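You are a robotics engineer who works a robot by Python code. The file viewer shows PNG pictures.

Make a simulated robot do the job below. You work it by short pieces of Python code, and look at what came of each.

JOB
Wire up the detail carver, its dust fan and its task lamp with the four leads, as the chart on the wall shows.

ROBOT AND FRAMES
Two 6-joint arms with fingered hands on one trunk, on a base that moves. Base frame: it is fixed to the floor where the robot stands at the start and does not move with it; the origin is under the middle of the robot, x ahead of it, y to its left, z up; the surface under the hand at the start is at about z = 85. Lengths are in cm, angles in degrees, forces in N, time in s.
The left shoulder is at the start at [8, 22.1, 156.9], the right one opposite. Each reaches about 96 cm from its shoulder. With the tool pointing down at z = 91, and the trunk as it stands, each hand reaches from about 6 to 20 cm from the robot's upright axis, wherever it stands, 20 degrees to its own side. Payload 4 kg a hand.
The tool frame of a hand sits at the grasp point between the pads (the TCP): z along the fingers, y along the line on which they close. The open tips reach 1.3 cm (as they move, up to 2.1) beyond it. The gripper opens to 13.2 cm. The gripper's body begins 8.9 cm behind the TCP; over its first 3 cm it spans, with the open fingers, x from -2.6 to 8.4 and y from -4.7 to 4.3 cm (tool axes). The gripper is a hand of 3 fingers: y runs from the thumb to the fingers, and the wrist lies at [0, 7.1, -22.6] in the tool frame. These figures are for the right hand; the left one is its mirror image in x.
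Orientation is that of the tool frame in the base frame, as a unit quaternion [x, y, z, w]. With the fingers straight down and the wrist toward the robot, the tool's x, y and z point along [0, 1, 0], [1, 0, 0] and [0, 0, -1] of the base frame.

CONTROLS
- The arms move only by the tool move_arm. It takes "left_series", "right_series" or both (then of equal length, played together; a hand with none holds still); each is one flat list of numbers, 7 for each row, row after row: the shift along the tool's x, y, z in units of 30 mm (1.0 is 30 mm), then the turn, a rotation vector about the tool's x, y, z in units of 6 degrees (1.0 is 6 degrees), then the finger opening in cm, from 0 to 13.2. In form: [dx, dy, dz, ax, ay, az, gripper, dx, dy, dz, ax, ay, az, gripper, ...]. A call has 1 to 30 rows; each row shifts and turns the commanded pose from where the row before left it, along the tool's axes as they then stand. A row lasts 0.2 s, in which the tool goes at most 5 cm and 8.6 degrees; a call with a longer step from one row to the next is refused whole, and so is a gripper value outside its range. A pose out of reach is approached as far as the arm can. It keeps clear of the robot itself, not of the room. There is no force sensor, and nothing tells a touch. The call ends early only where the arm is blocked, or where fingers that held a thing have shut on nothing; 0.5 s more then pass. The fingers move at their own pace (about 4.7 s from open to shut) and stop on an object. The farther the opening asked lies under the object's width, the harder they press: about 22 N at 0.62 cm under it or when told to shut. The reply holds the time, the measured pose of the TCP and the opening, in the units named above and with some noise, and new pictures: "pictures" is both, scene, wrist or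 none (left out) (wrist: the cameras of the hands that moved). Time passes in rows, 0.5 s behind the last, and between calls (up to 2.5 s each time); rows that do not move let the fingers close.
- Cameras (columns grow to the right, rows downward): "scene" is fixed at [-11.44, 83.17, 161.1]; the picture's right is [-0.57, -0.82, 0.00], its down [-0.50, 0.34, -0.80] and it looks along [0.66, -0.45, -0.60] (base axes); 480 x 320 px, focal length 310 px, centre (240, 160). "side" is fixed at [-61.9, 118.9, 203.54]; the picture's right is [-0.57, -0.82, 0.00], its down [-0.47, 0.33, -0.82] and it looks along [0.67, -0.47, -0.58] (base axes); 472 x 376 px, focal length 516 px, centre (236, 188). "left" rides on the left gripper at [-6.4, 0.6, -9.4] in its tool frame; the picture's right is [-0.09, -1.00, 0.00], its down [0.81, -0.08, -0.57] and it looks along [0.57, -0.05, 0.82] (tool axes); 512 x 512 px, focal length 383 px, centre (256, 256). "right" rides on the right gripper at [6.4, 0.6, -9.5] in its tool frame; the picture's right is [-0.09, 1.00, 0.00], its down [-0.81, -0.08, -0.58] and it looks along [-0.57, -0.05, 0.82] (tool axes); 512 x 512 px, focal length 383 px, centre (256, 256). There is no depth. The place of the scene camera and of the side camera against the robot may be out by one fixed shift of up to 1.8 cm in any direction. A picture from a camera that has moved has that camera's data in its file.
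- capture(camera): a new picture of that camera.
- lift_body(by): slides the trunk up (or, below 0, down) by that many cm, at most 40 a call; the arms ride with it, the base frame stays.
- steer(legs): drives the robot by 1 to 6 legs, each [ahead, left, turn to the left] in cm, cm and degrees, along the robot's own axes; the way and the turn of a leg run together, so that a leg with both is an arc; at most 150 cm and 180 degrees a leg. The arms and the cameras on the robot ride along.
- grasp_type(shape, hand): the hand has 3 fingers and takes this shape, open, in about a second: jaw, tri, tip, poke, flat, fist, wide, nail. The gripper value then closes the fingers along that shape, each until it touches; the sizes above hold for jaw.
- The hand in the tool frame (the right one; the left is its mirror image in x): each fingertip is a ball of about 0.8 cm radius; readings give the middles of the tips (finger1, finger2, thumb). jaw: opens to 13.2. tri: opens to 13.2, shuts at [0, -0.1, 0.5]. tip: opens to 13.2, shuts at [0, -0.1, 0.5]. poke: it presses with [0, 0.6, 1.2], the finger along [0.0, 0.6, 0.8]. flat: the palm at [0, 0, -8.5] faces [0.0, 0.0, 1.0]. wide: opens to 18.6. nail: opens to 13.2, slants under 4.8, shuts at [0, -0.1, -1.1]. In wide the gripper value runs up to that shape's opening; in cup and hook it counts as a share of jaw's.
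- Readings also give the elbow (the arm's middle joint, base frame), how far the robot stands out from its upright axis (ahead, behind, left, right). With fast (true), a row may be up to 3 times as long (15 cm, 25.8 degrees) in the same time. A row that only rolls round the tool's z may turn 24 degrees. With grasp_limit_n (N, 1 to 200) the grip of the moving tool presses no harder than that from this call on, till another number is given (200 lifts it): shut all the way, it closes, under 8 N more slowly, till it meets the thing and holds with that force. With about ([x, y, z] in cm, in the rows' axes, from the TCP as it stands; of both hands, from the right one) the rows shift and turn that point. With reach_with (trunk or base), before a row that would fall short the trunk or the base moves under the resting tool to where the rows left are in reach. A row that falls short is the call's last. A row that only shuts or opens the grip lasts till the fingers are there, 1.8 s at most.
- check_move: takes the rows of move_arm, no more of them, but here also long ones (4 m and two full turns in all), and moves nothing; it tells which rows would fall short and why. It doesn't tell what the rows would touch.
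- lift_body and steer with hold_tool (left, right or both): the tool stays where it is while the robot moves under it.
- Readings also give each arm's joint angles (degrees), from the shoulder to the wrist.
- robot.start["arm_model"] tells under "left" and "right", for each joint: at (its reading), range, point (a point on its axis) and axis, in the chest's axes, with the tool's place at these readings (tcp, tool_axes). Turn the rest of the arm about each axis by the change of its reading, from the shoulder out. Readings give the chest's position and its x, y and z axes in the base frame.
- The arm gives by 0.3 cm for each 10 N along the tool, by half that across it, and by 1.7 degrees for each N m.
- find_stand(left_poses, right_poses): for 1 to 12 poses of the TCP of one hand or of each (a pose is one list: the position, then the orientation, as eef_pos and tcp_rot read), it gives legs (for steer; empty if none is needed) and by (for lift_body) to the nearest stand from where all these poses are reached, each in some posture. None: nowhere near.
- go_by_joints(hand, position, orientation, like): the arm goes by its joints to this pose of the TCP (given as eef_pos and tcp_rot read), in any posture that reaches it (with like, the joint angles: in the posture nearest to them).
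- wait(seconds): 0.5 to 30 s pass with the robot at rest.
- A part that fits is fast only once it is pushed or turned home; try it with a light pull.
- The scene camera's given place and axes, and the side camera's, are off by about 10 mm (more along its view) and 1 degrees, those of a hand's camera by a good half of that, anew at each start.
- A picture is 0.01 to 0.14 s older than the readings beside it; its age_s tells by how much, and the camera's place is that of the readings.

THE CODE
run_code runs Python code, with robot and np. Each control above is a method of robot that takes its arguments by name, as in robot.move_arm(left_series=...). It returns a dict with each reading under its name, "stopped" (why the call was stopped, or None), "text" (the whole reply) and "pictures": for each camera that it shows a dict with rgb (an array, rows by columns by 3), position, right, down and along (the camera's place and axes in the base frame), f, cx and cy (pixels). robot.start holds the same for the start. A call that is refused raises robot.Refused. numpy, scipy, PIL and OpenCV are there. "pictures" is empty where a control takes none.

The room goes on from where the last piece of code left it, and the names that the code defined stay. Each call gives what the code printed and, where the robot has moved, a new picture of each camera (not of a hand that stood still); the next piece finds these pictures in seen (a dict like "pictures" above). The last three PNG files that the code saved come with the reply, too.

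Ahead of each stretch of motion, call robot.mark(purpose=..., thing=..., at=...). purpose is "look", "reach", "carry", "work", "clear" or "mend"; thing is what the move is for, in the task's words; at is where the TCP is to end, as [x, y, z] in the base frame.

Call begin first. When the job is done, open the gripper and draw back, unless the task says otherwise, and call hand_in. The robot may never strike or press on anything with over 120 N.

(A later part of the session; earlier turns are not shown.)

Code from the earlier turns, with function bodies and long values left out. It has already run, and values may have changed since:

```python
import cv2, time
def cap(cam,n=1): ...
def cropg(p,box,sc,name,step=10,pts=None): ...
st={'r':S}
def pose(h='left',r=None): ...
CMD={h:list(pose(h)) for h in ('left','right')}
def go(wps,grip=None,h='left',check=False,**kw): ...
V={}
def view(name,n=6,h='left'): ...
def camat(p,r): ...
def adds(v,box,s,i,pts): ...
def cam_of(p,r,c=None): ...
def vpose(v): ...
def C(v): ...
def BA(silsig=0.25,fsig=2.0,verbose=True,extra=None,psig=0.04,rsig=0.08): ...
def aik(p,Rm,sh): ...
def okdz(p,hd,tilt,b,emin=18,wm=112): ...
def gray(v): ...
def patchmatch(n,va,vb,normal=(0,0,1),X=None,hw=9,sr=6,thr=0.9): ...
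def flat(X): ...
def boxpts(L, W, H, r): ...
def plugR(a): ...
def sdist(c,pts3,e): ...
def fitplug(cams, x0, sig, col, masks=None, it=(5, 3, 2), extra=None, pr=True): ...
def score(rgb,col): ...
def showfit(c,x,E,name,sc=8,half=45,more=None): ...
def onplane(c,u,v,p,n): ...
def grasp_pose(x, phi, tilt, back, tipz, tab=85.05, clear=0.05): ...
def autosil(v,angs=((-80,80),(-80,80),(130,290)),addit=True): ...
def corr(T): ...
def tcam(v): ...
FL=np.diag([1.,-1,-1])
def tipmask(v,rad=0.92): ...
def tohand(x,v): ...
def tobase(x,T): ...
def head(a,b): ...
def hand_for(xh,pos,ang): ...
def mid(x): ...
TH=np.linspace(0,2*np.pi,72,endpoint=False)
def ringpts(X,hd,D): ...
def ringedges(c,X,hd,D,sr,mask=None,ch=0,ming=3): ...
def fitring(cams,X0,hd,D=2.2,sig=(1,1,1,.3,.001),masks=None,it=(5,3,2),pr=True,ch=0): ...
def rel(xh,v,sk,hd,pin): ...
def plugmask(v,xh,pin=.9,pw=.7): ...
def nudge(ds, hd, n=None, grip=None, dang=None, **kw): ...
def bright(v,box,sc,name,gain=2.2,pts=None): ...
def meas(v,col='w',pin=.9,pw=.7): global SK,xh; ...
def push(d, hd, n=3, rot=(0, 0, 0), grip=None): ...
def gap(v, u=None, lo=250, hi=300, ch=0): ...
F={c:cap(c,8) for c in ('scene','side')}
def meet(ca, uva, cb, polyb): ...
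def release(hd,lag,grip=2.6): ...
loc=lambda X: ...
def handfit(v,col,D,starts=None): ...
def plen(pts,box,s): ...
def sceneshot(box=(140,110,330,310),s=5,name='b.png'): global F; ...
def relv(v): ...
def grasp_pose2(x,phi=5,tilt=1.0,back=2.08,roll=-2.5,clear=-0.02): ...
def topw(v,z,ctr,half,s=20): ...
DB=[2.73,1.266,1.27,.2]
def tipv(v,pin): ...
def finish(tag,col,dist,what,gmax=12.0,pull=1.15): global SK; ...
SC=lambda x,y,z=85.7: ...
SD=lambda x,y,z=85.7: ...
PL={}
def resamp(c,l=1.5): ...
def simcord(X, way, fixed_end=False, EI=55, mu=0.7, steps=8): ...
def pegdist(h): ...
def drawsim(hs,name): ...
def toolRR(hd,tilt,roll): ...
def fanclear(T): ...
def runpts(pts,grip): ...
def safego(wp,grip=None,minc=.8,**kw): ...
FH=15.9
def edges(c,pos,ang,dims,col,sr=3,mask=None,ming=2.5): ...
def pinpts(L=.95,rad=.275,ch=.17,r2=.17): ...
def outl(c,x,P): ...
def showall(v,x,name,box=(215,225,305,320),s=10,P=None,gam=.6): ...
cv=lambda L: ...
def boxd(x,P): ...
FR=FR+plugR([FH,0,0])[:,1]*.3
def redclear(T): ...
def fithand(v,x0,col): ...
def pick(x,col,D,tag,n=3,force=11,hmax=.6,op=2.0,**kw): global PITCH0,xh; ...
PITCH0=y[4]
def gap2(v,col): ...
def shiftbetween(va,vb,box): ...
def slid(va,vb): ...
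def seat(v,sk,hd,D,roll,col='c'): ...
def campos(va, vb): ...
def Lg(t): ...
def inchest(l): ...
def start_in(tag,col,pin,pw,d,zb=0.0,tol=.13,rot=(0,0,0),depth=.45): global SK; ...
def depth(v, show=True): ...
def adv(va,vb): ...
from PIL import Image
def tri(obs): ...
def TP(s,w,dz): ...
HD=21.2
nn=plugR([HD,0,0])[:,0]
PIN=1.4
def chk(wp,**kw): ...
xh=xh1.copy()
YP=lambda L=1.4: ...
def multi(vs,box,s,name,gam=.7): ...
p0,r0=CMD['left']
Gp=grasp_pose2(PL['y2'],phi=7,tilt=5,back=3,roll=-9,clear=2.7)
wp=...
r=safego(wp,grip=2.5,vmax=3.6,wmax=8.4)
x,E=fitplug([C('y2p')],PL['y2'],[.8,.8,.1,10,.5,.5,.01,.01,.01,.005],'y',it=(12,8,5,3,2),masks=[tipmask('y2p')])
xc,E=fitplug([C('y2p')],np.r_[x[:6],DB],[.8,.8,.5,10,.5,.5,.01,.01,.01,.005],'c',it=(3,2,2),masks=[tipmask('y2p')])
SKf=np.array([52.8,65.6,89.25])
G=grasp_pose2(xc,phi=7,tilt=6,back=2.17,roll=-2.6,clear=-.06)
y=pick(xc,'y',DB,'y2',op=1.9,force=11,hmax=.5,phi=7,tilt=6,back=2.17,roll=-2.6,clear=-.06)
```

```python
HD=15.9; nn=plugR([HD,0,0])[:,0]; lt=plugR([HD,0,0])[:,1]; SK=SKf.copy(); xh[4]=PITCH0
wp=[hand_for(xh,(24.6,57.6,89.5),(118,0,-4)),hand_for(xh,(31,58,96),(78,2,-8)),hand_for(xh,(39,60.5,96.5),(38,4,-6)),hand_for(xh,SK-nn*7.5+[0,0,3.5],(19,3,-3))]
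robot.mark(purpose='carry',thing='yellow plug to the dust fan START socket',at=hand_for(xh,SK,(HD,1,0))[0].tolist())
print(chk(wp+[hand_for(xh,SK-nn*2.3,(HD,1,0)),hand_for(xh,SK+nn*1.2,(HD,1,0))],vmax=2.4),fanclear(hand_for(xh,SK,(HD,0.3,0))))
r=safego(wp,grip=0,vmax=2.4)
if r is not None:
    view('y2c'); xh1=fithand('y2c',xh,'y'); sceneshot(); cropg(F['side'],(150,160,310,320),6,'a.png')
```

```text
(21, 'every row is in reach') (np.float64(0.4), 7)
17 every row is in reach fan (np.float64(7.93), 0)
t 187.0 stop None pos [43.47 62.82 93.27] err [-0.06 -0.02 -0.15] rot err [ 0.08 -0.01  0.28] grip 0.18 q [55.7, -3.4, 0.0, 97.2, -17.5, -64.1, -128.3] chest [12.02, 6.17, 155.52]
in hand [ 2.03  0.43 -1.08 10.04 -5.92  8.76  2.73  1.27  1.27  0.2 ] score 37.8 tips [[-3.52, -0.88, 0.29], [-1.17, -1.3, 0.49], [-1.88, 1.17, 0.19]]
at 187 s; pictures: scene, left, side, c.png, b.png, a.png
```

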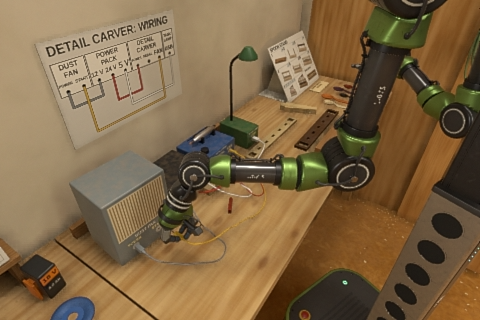

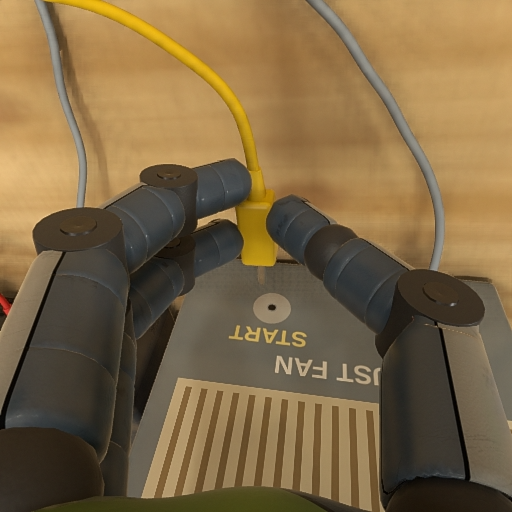

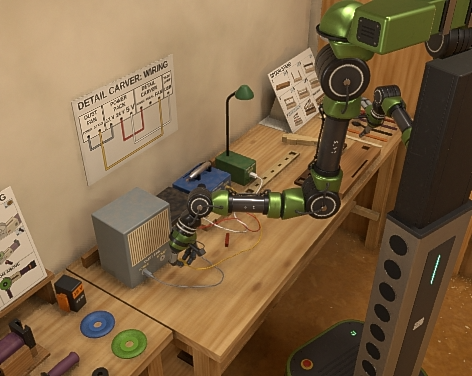

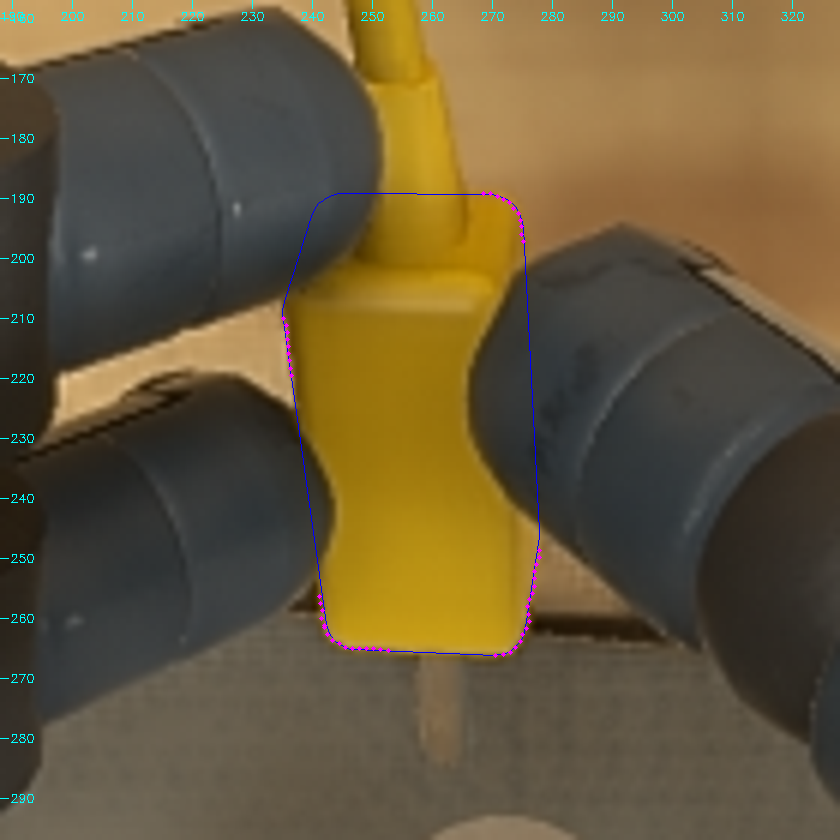

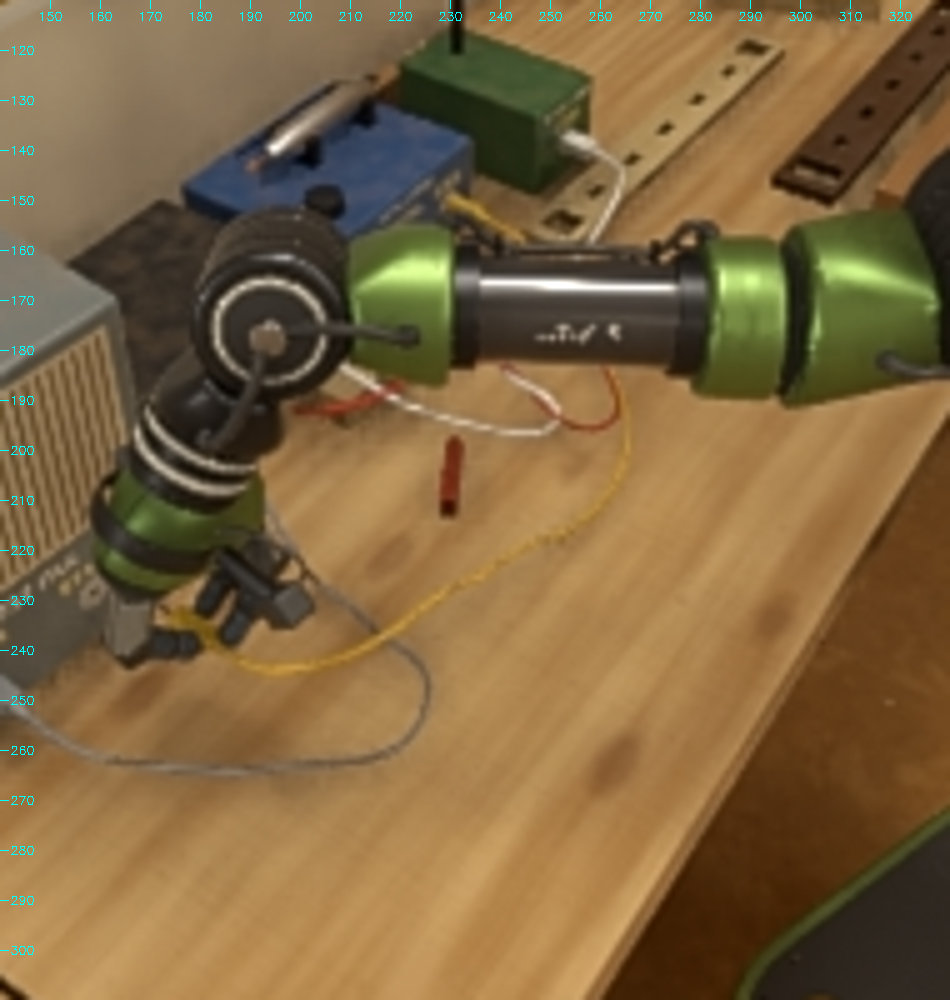

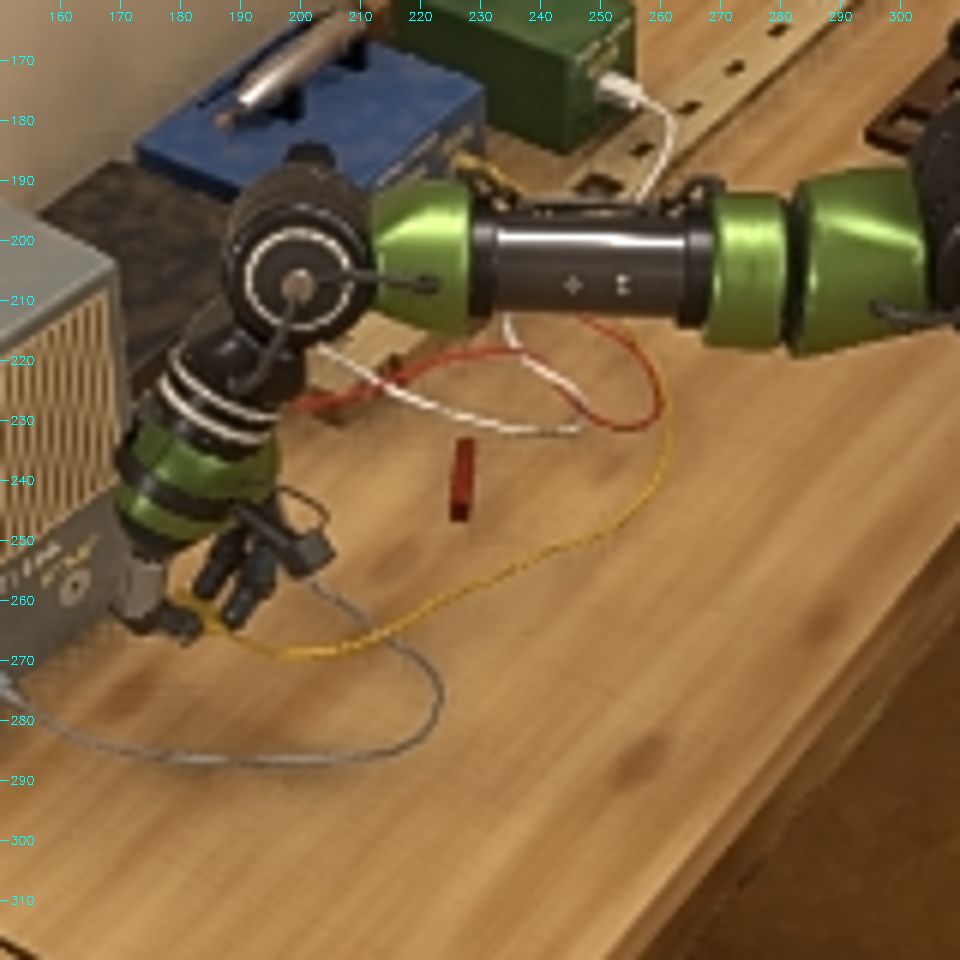

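```python
xh=xh1.copy(); xh[4]=PITCH0
xr,_=fitring([C('y2c')],SK,HD,sig=(.1,.3,.1,.3,.001),it=(8,5,3,2)); print(V['y2c']['tips'])
SK=np.r_[xr[:2],89.33]
wp=[hand_for(xh,SK-nn*3.8+[0,0,.6],(HD,1.2,1)),hand_for(xh,SK-nn*(PIN+.9),(HD,1,2))]
r=safego(wp,grip=0,vmax=1.8)
if r is not None:
    SK=meas('y2d','c',PIN,.3); showall('y2d',xh,'b.png',box=(230,245,300,325),s=12,P=YP()); print(V['y2d']['tips'])
```

```text
ring [52.749, 65.767, 89.293, 15.951, 2.2] +- [0.04 0.01 0.03 0.27 0.  ] med 0.1 [72]
[[-1.24  1.08  0.57]
 [ 1.15  1.11  0.68]
 [ 0.03 -1.22  0.52]]
5 every row is in reach fan (np.float64(2.85), 7)
t 188.5 stop None pos [48.24 64.57 90.17] err [-0.17  0.01  0.03] rot err [-0.23  0.05  0.13] grip 0.18 q [50.4, 3.8, 0.0, 83.8, -22.1, -59.2, -124.7] chest [12.07, 6.21, 155.51]
[ 2.    0.43 -1.04 10.11 -5.65  9.27  2.73  1.27  1.26  0.2 ] +- [0.05 0.01 0.07 0.28 1.26 1.1  0.01 0.01 0.01 0.  ] med 0.1 [54]
ring [52.756, 65.763, 89.396, 15.932, 2.2] +- [0.03 0.01 0.03 0.25 0.  ] med 0.1 [63]
tip in socket axes (in,left,up) [-1.11  0.08  0.04] face [-2.51  0.07 -0.  ] angles [0.29 1.56 2.28]
[[-1.24  1.08  0.57]
 [ 1.15  1.11  0.68]
 [ 0.03 -1.22  0.52]]
at 188 s; pictures: scene, left, side, a.png, b.png
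```

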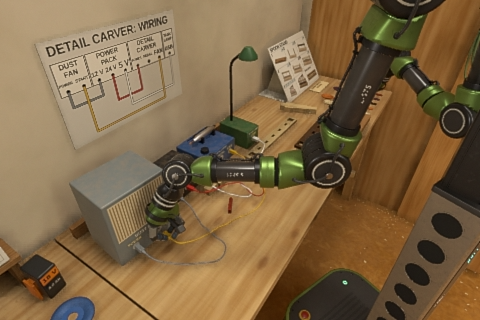

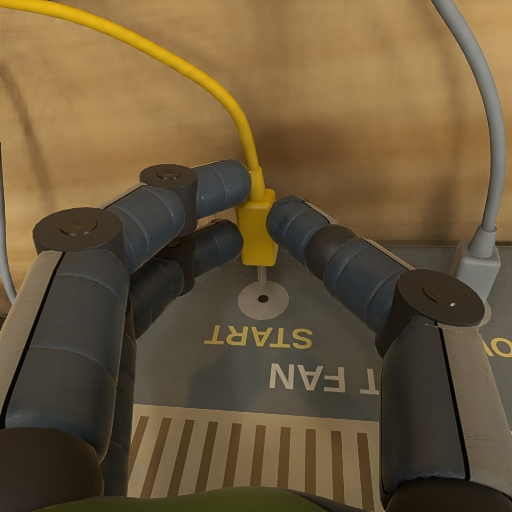

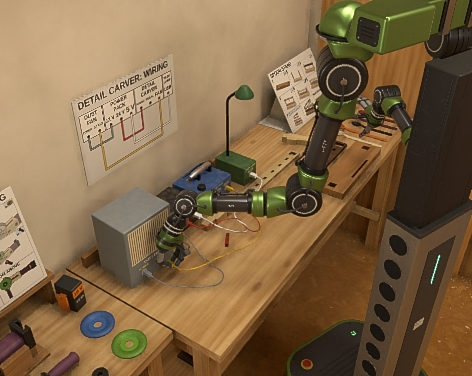

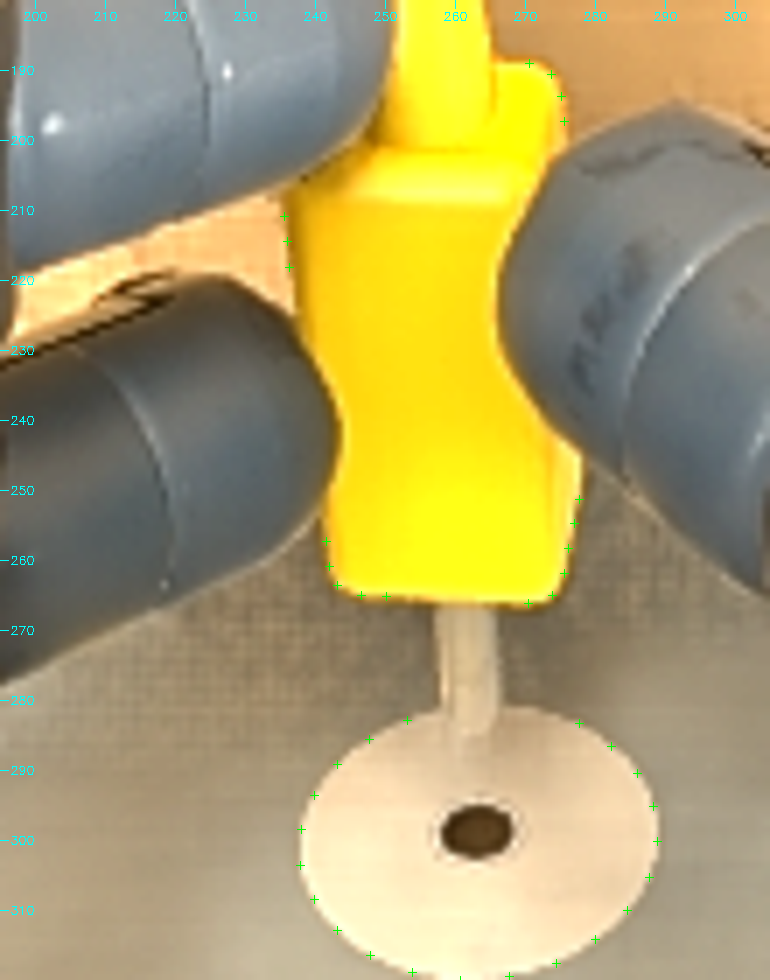

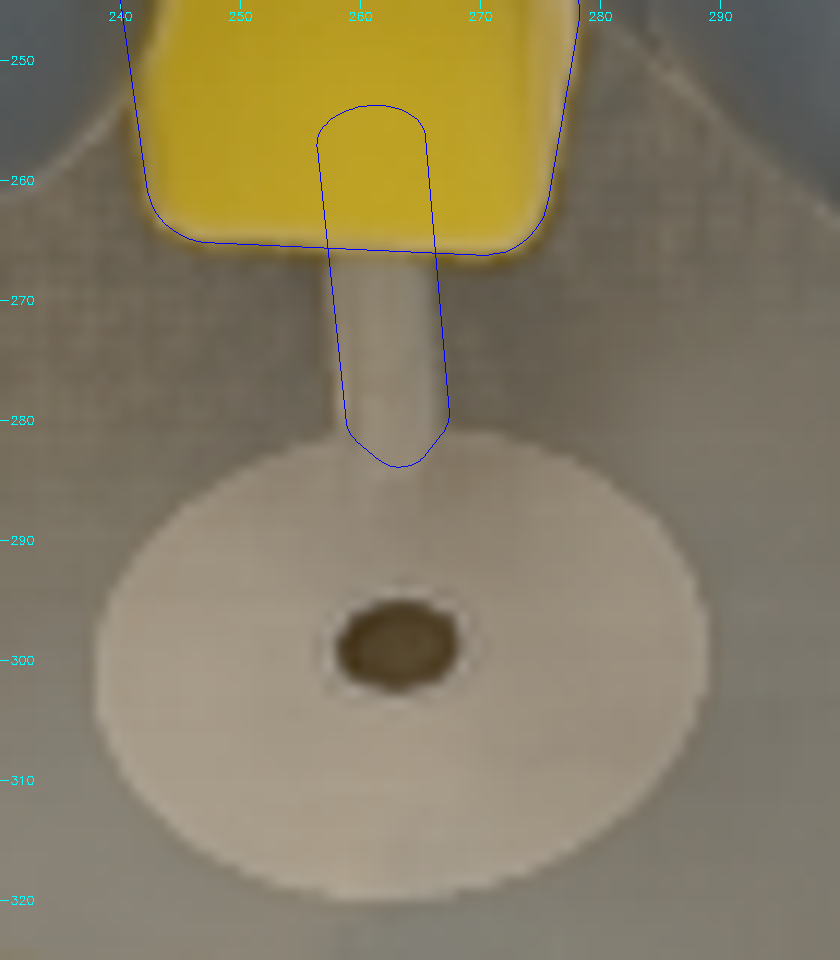

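```python
robot.mark(purpose='work',thing='push the yellow plug into the dust fan START socket',at=hand_for(xh,SK,(HD,1,2))[0].tolist())
r=push((.8,-.045,0),HD,n=2); SK=meas('y2e','c',PIN,.3); showall('y2e',xh,'b.png',box=(230,245,300,325),s=12,P=YP(),gam=1)
d,a=tipv('y2e',PIN); dl=d[1]-.025; dz=d[2]-.03
if abs(dl)<.08 and abs(dz)<.1:
    r=nudge([(.08,-dl,-dz*.6),(.28,-dl,-dz*.6),(.5,-dl,-dz*.6),(.72,-dl,-dz*.6),(-d[0]+.65,-dl,-dz*.6+.02)],HD); SK=meas('y2f','c',PIN,.3)
    print('lag',plugR([HD,0,0]).T@(pose()[0]-CMD['left'][0]))
```

```text
t 189.3 stop None pos [49.08 64.89 90.02] err [-0.12  0.15 -0.12] rot err [-0.11 -0.06  0.14] grip 0.18 q [49.7, 4.9, 0.0, 82.5, -22.6, -59.2, -123.8] chest [12.07, 6.21, 155.52]
lag in socket axes [-0.07  0.18 -0.12]
[ 1.99  0.43 -1.02 10.04 -5.62  9.19  2.73  1.27  1.26  0.2 ] +- [0.05 0.01 0.07 0.28 1.27 1.11 0.01 0.01 0.01 0.  ] med 0.1 [54]
ring [52.796, 65.847, 89.227, 15.932, 2.2] +- [0.03 0.   0.03 0.24 0.  ] med 0.09 [60]
tip in socket axes (in,left,up) [-0.29  0.09  0.08] face [-1.69  0.08  0.04] angles [0.23 1.74 2.3 ]
t 190.7 stop None pos [49.89 64.81 89.96] err [-0.23 -0.13 -0.17] rot err [-0.13  0.17  0.13] grip 0.31 q [48.7, 6.0, 0.0, 81.1, -23.3, -59.6, -122.7] chest [11.97, 6.11, 155.34]
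[ 1.91  0.48 -0.96 12.16 -5.84 11.15  2.73  1.27  1.26  0.2 ] +- [0.05 0.01 0.07 0.37 1.4  1.45 0.01 0.01 0.01 0.  ] med 0.09 [50]
ring [52.858, 65.732, 89.143, 15.945, 2.2] +- [0.03 0.01 0.03 0.25 0.  ] med 0.1 [51]
tip in socket axes (in,left,up) [0.36 0.03 0.13] face [-1.04 -0.02  0.1 ] angles [2.29 1.04 4.06]
lag [-0.25 -0.06 -0.17]
at 191 s; pictures: scene, left, side, b.png, a.png
```

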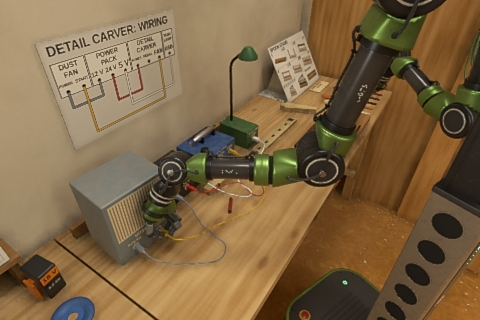

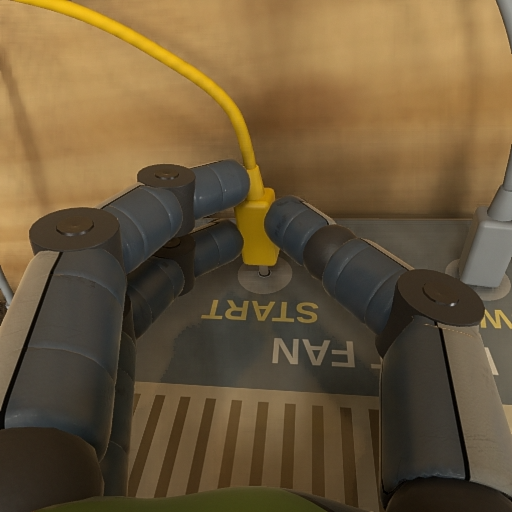

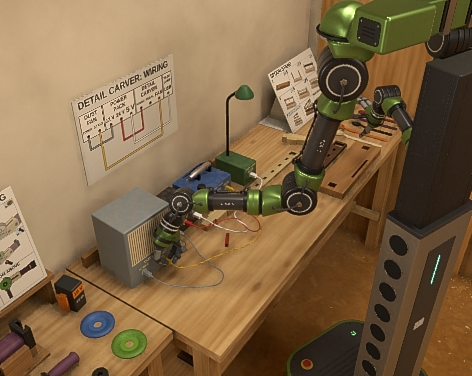

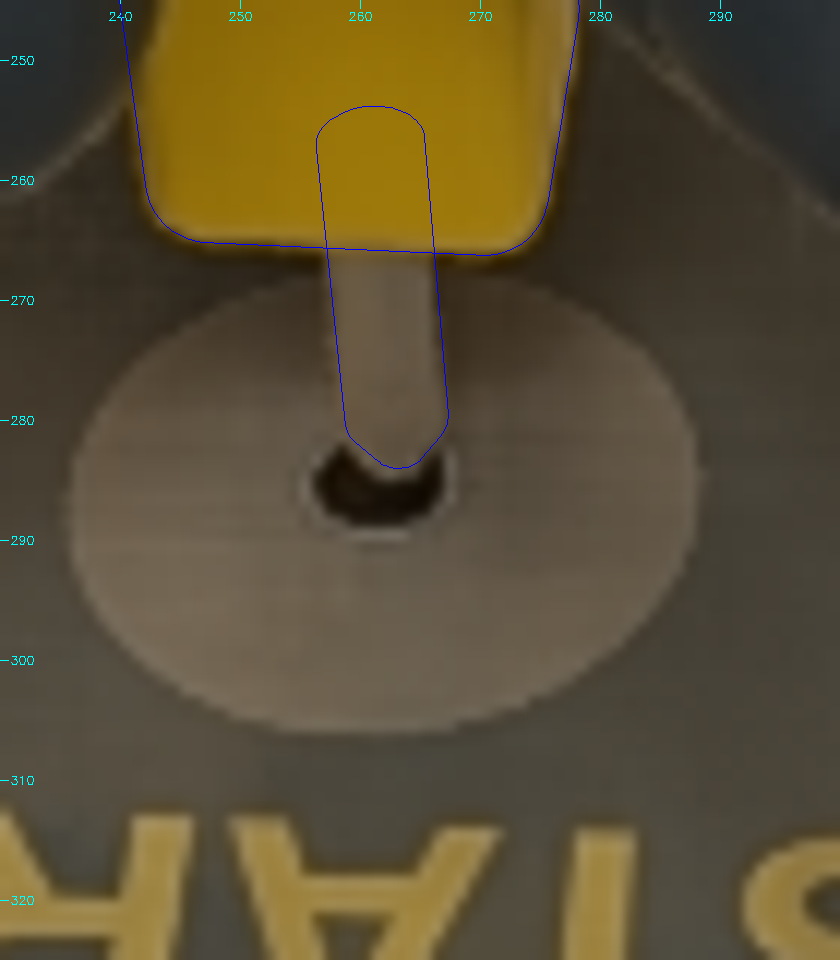

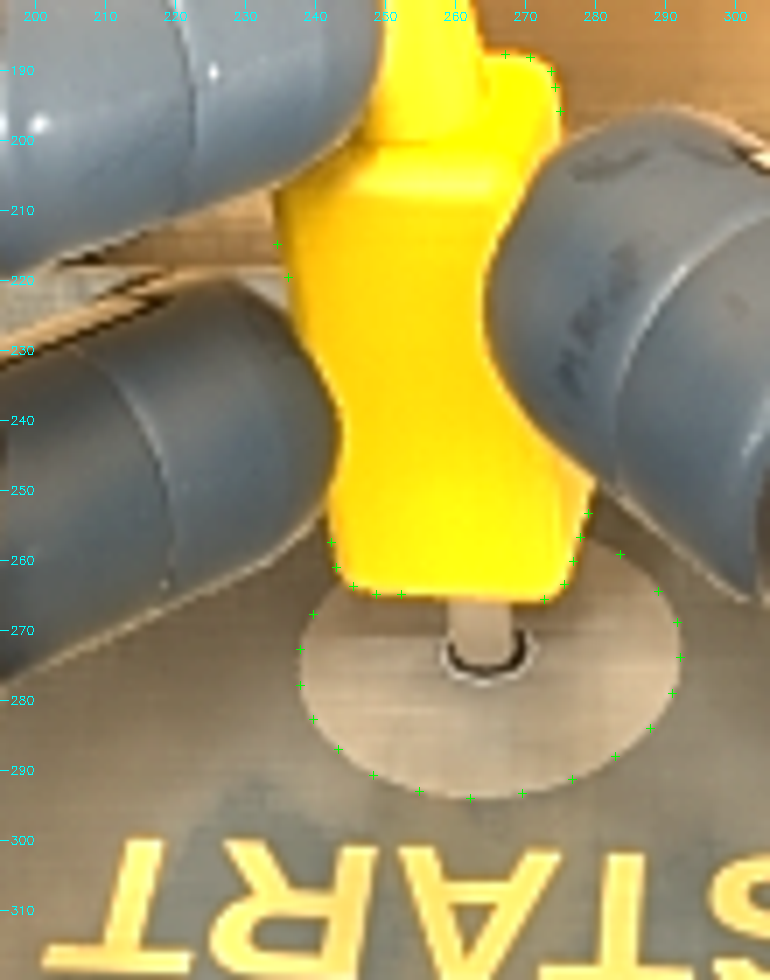

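```python
r=nudge([(.1,.08,.06),(.3,.1,.08),(.55,.1,.08),(.8,.1,.08),(1.05,.1,.08)],HD,grasp_limit_n=200)
SK=meas('y2g','c',PIN,.3); print('lag',plugR([HD,0,0]).T@(pose()[0]-CMD['left'][0])); depth('y2g'); print(fanclear(pose()),((V['y2g']['tips']@FL-xh[:3])@plugR(xh[3:6])))
```

```text
t 191.8 stop None pos [50.06 64.98 90.21] err [-1.04 -0.34  0.  ] rot err [-0.29  0.74  0.33] grip 0.31 q [48.4, 7.2, 0.0, 79.8, -23.7, -60.2, -122.5] chest [11.65, 5.9, 155.33]
[ 1.84  0.39 -0.59  8.53 -6.11  0.45  2.73  1.27  1.26  0.2 ] +- [0.09 0.03 0.11 1.77 1.48 3.56 0.01 0.01 0.01 0.  ] med 0.3 [14]
ring [52.758, 65.663, 89.254, 15.924, 2.2] +- [0.14 0.01 0.13 0.3  0.  ] med 0.07 [21]
tip in socket axes (in,left,up) [0.55 0.08 0.59] face [-0.85  0.11  0.58] angles [-1.13  0.6  -6.21]
lag [-1.09 -0.04  0.  ]
(np.float64(1.04), 7) [[-3.23 -0.71 -0.11]
 [-0.89 -1.17 -0.13]
 [-1.88  0.62  0.2 ]]
at 192 s; pictures: scene, side, a.png, b.png
```

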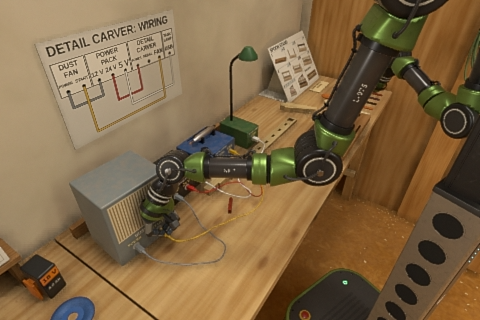

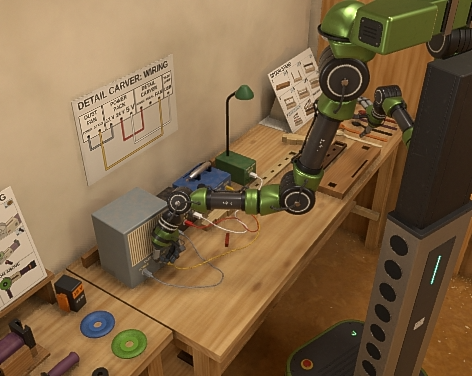

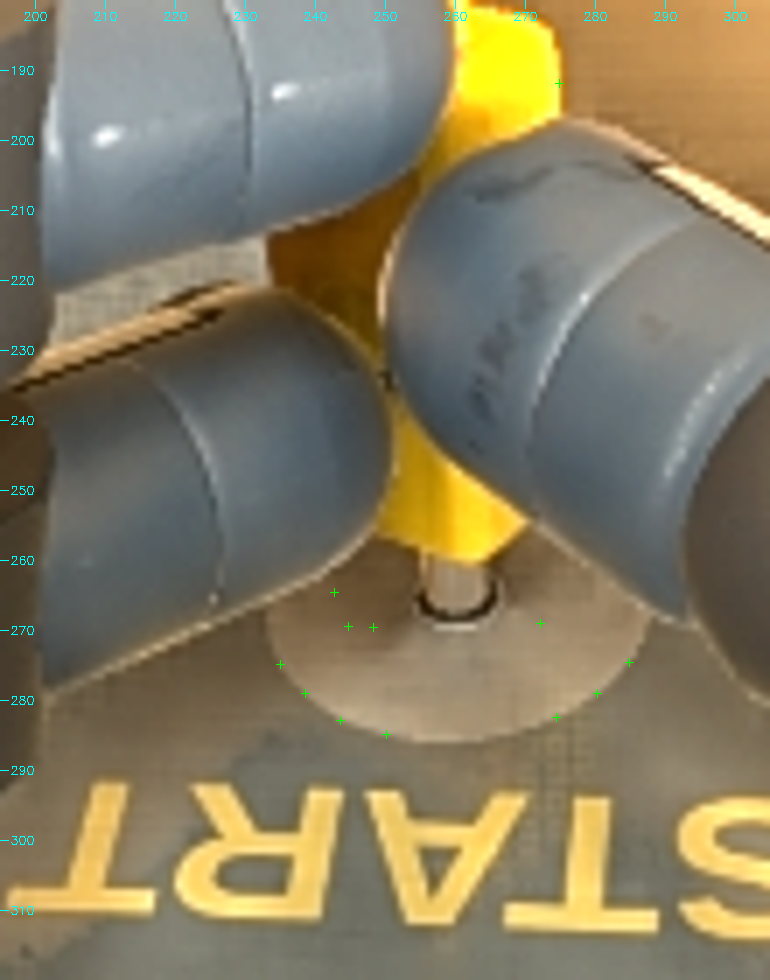

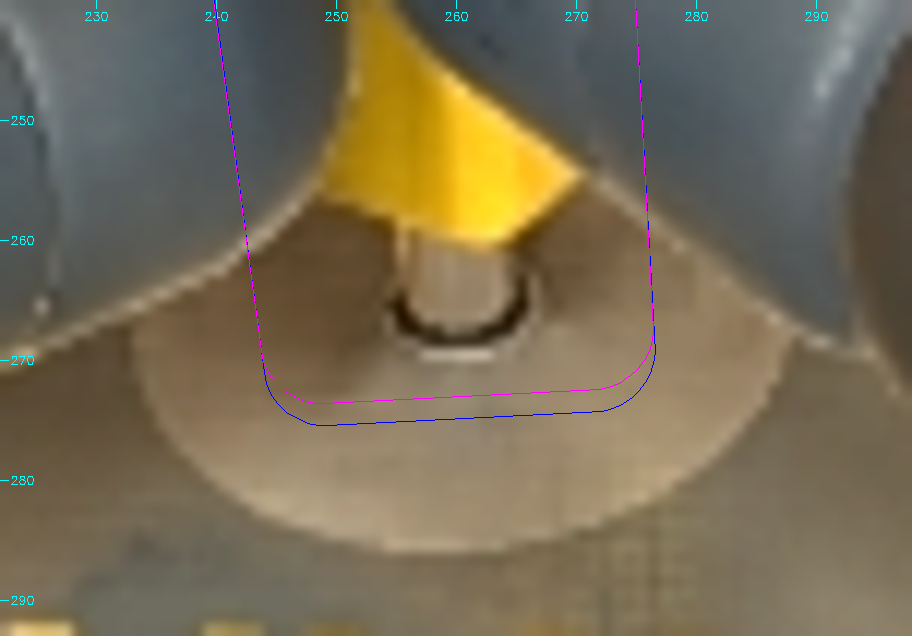

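```python
view('y2h',10)
multi(['y2f','y2h'],(205,120,305,300),7,'a.png',1.0)
Image.fromarray(V['y2h']['rgb']).resize((1024,1024),Image.BICUBIC).save('c.png')
print(V['y2f']['tips'],V['y2h']['tips'])
F={c:cap(c,12) for c in ('scene','side')}
cropg(F['scene'],(140,205,200,255),11,'/tmp/t.bmp'); a=np.array(Image.open('/tmp/t.bmp')); cropg(F['side'],(143,233,203,283),11,'/tmp/t.bmp'); b=np.array(Image.open('/tmp/t.bmp')); Image.fromarray(np.hstack([a,b])).save('b.png')
print(st['r']['text'])
```

```text
[[-1.14  1.11  0.6 ]
 [ 1.15  1.11  0.68]
 [ 0.04 -1.2   0.41]] [[-1.25  0.79  0.36]
 [ 1.12  0.9   0.63]
 [-0.08 -0.73  0.19]]
clock: 191.8
left_eef_pos: [50.06, 64.98, 90.21]
left_tcp_rot: [0.995, 0.057, 0.069, 0.045]
left_grip_width: 0.31
left_shape: jaw
left_fingertips: [[-1.25, 0.79, 0.36], [1.12, 0.9, 0.63], [-0.08, -0.73, 0.19]]
left_joint angles: [48.4, 7.2, 0.0, 79.8, -23.7, -60.2, -122.5]
left_elbow: [25.44, 34.55, 118.73]
right_eef_pos: [61.32, -31.08, 107.84]
right_tcp_rot: [0.701, 0.493, 0.295, 0.422]
right_grip_width: 13.21
right_shape: jaw
right_fingertips: [[1.16, 7.33, 0.55], [-1.23, 7.43, 0.48], [-0.01, -7.54, 0.49]]
right_joint angles: [20.3, -15.5, 0.0, 122.6, 0.0, -85.1, -0.3]
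right_elbow: [14.19, -13.7, 118.19]
left joints allow a turn about the tool's z of: [30.0, -310.0]
trunk travel left (down, up): [-80.6, 3.4]
robot x, y, heading: [12.08, 5.83, 0.4]
stands out: [54.5, 29.0, 64.9, 40.9]
chest position: [11.65, 5.9, 155.33]
chest axes: [[1.0, 0.0047, 0.0013], [-0.0047, 1.0, 0.0005], [-0.0013, -0.0005, 1.0]]
at 192 s; pictures: a.png, c.png, b.png
```

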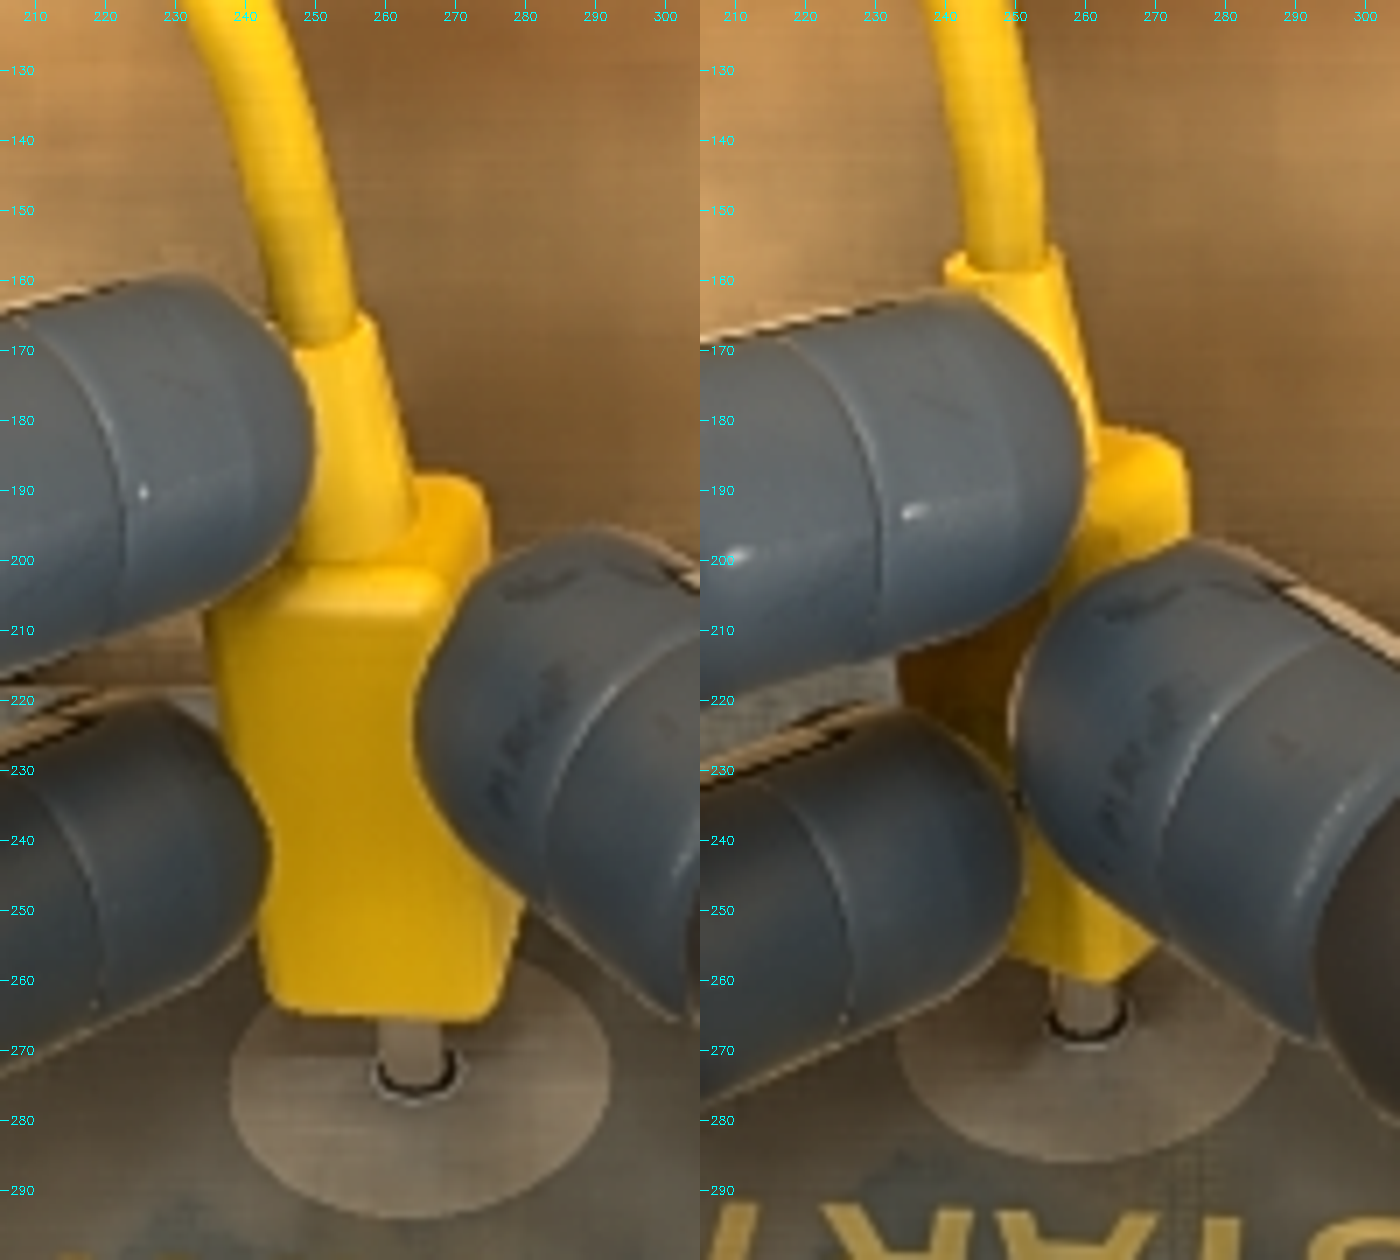

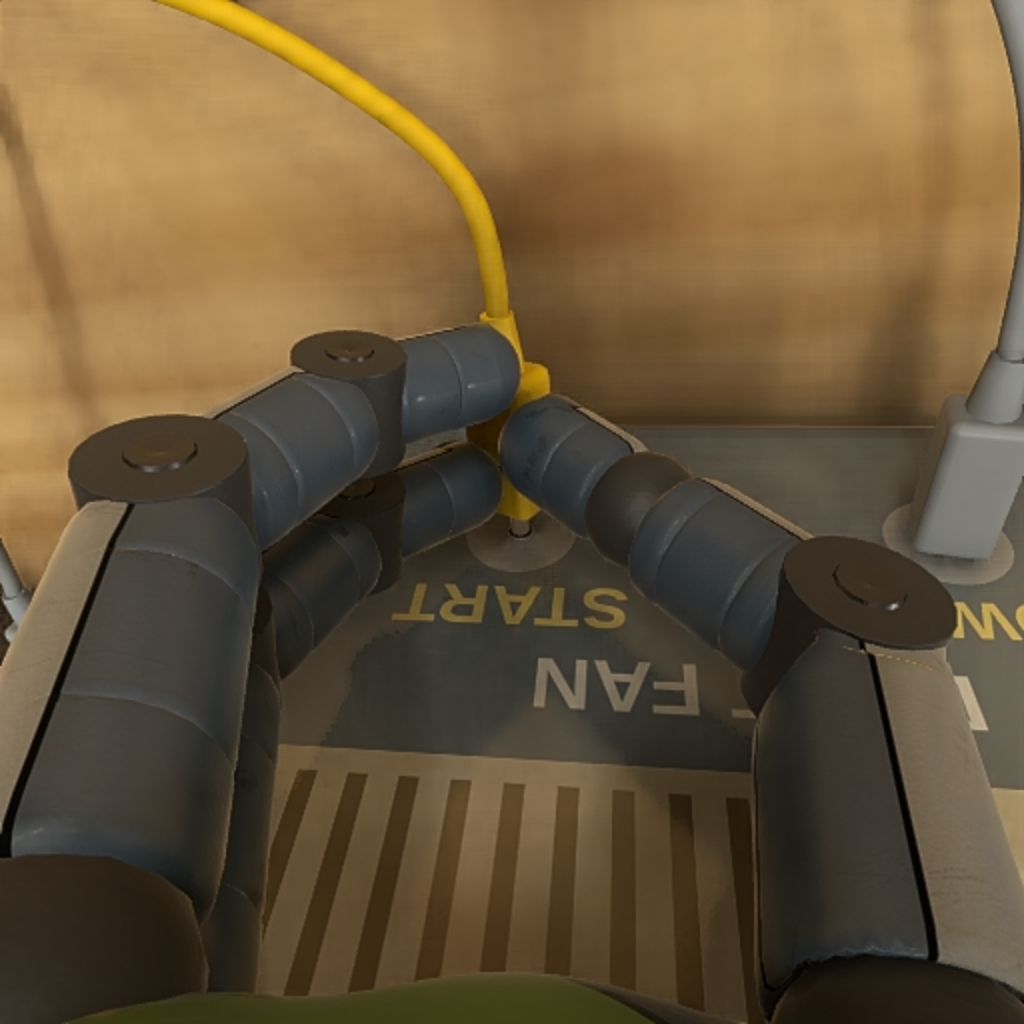

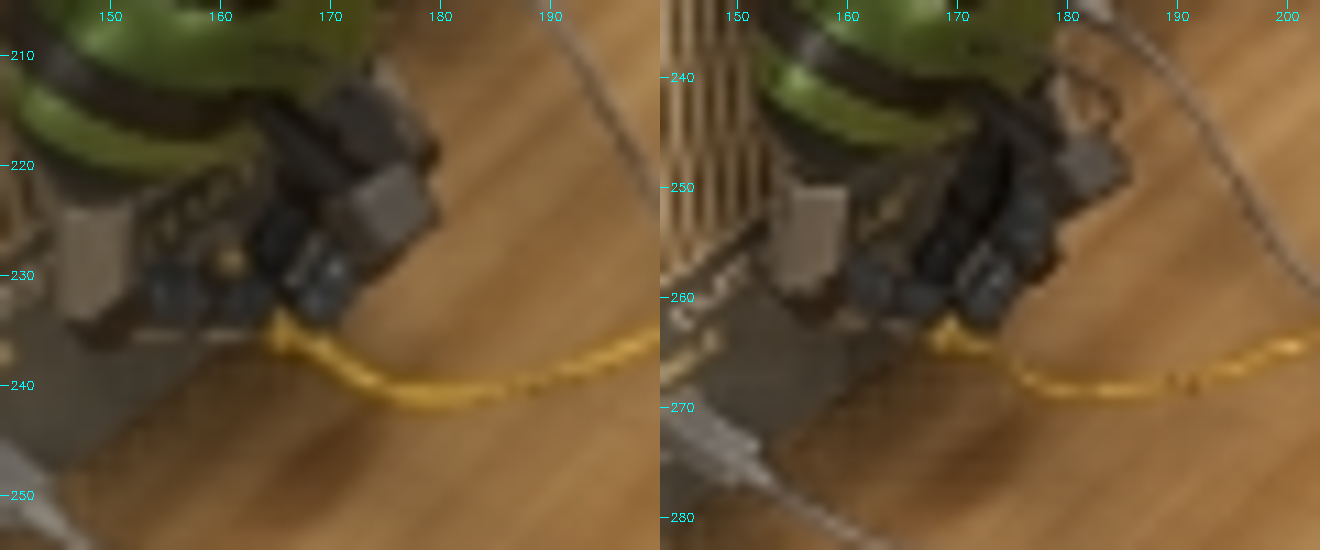

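```python
multi(['y2h'],(222,148,292,278),10,'a.png',.9)
# calibrate relief end on the earlier views
xe=np.array([1.99,.43,-1.02,10.04,-6.0,9.19,*DB]); xf2=np.array([1.91,.48,-.96,12.16,-5.84,11.15,*DB])
def relpts(L,r1,r0=.4):
    c=np.c_[np.zeros(72),np.cos(TH),np.sin(TH)]; return np.r_[c*r0+[-2.73,0,0],c*r1+[-2.73-L,0,0]]
ims=[]
for v,xx in (('y2a',y),('y2f',xf2)):
    box=(222,148,292,278); multi([v],box,8,'/tmp/t2.bmp',.9); im=np.array(Image.open('/tmp/t2.bmp'))
    for Pp in (boxpts(*xx[6:]),YP(),relpts(1.0,.29)[:72],relpts(1.0,.29)[72:]): cv2.polylines(im,[((outl(tcam(v),xx,Pp)-box[:2])*8).astype(np.int32)],True,(0,0,255),1)
    ims.append(im)
Image.fromarray(np.hstack(ims)).save('b.png')
```

```text
at 192 s; pictures: a.png, b.png
```

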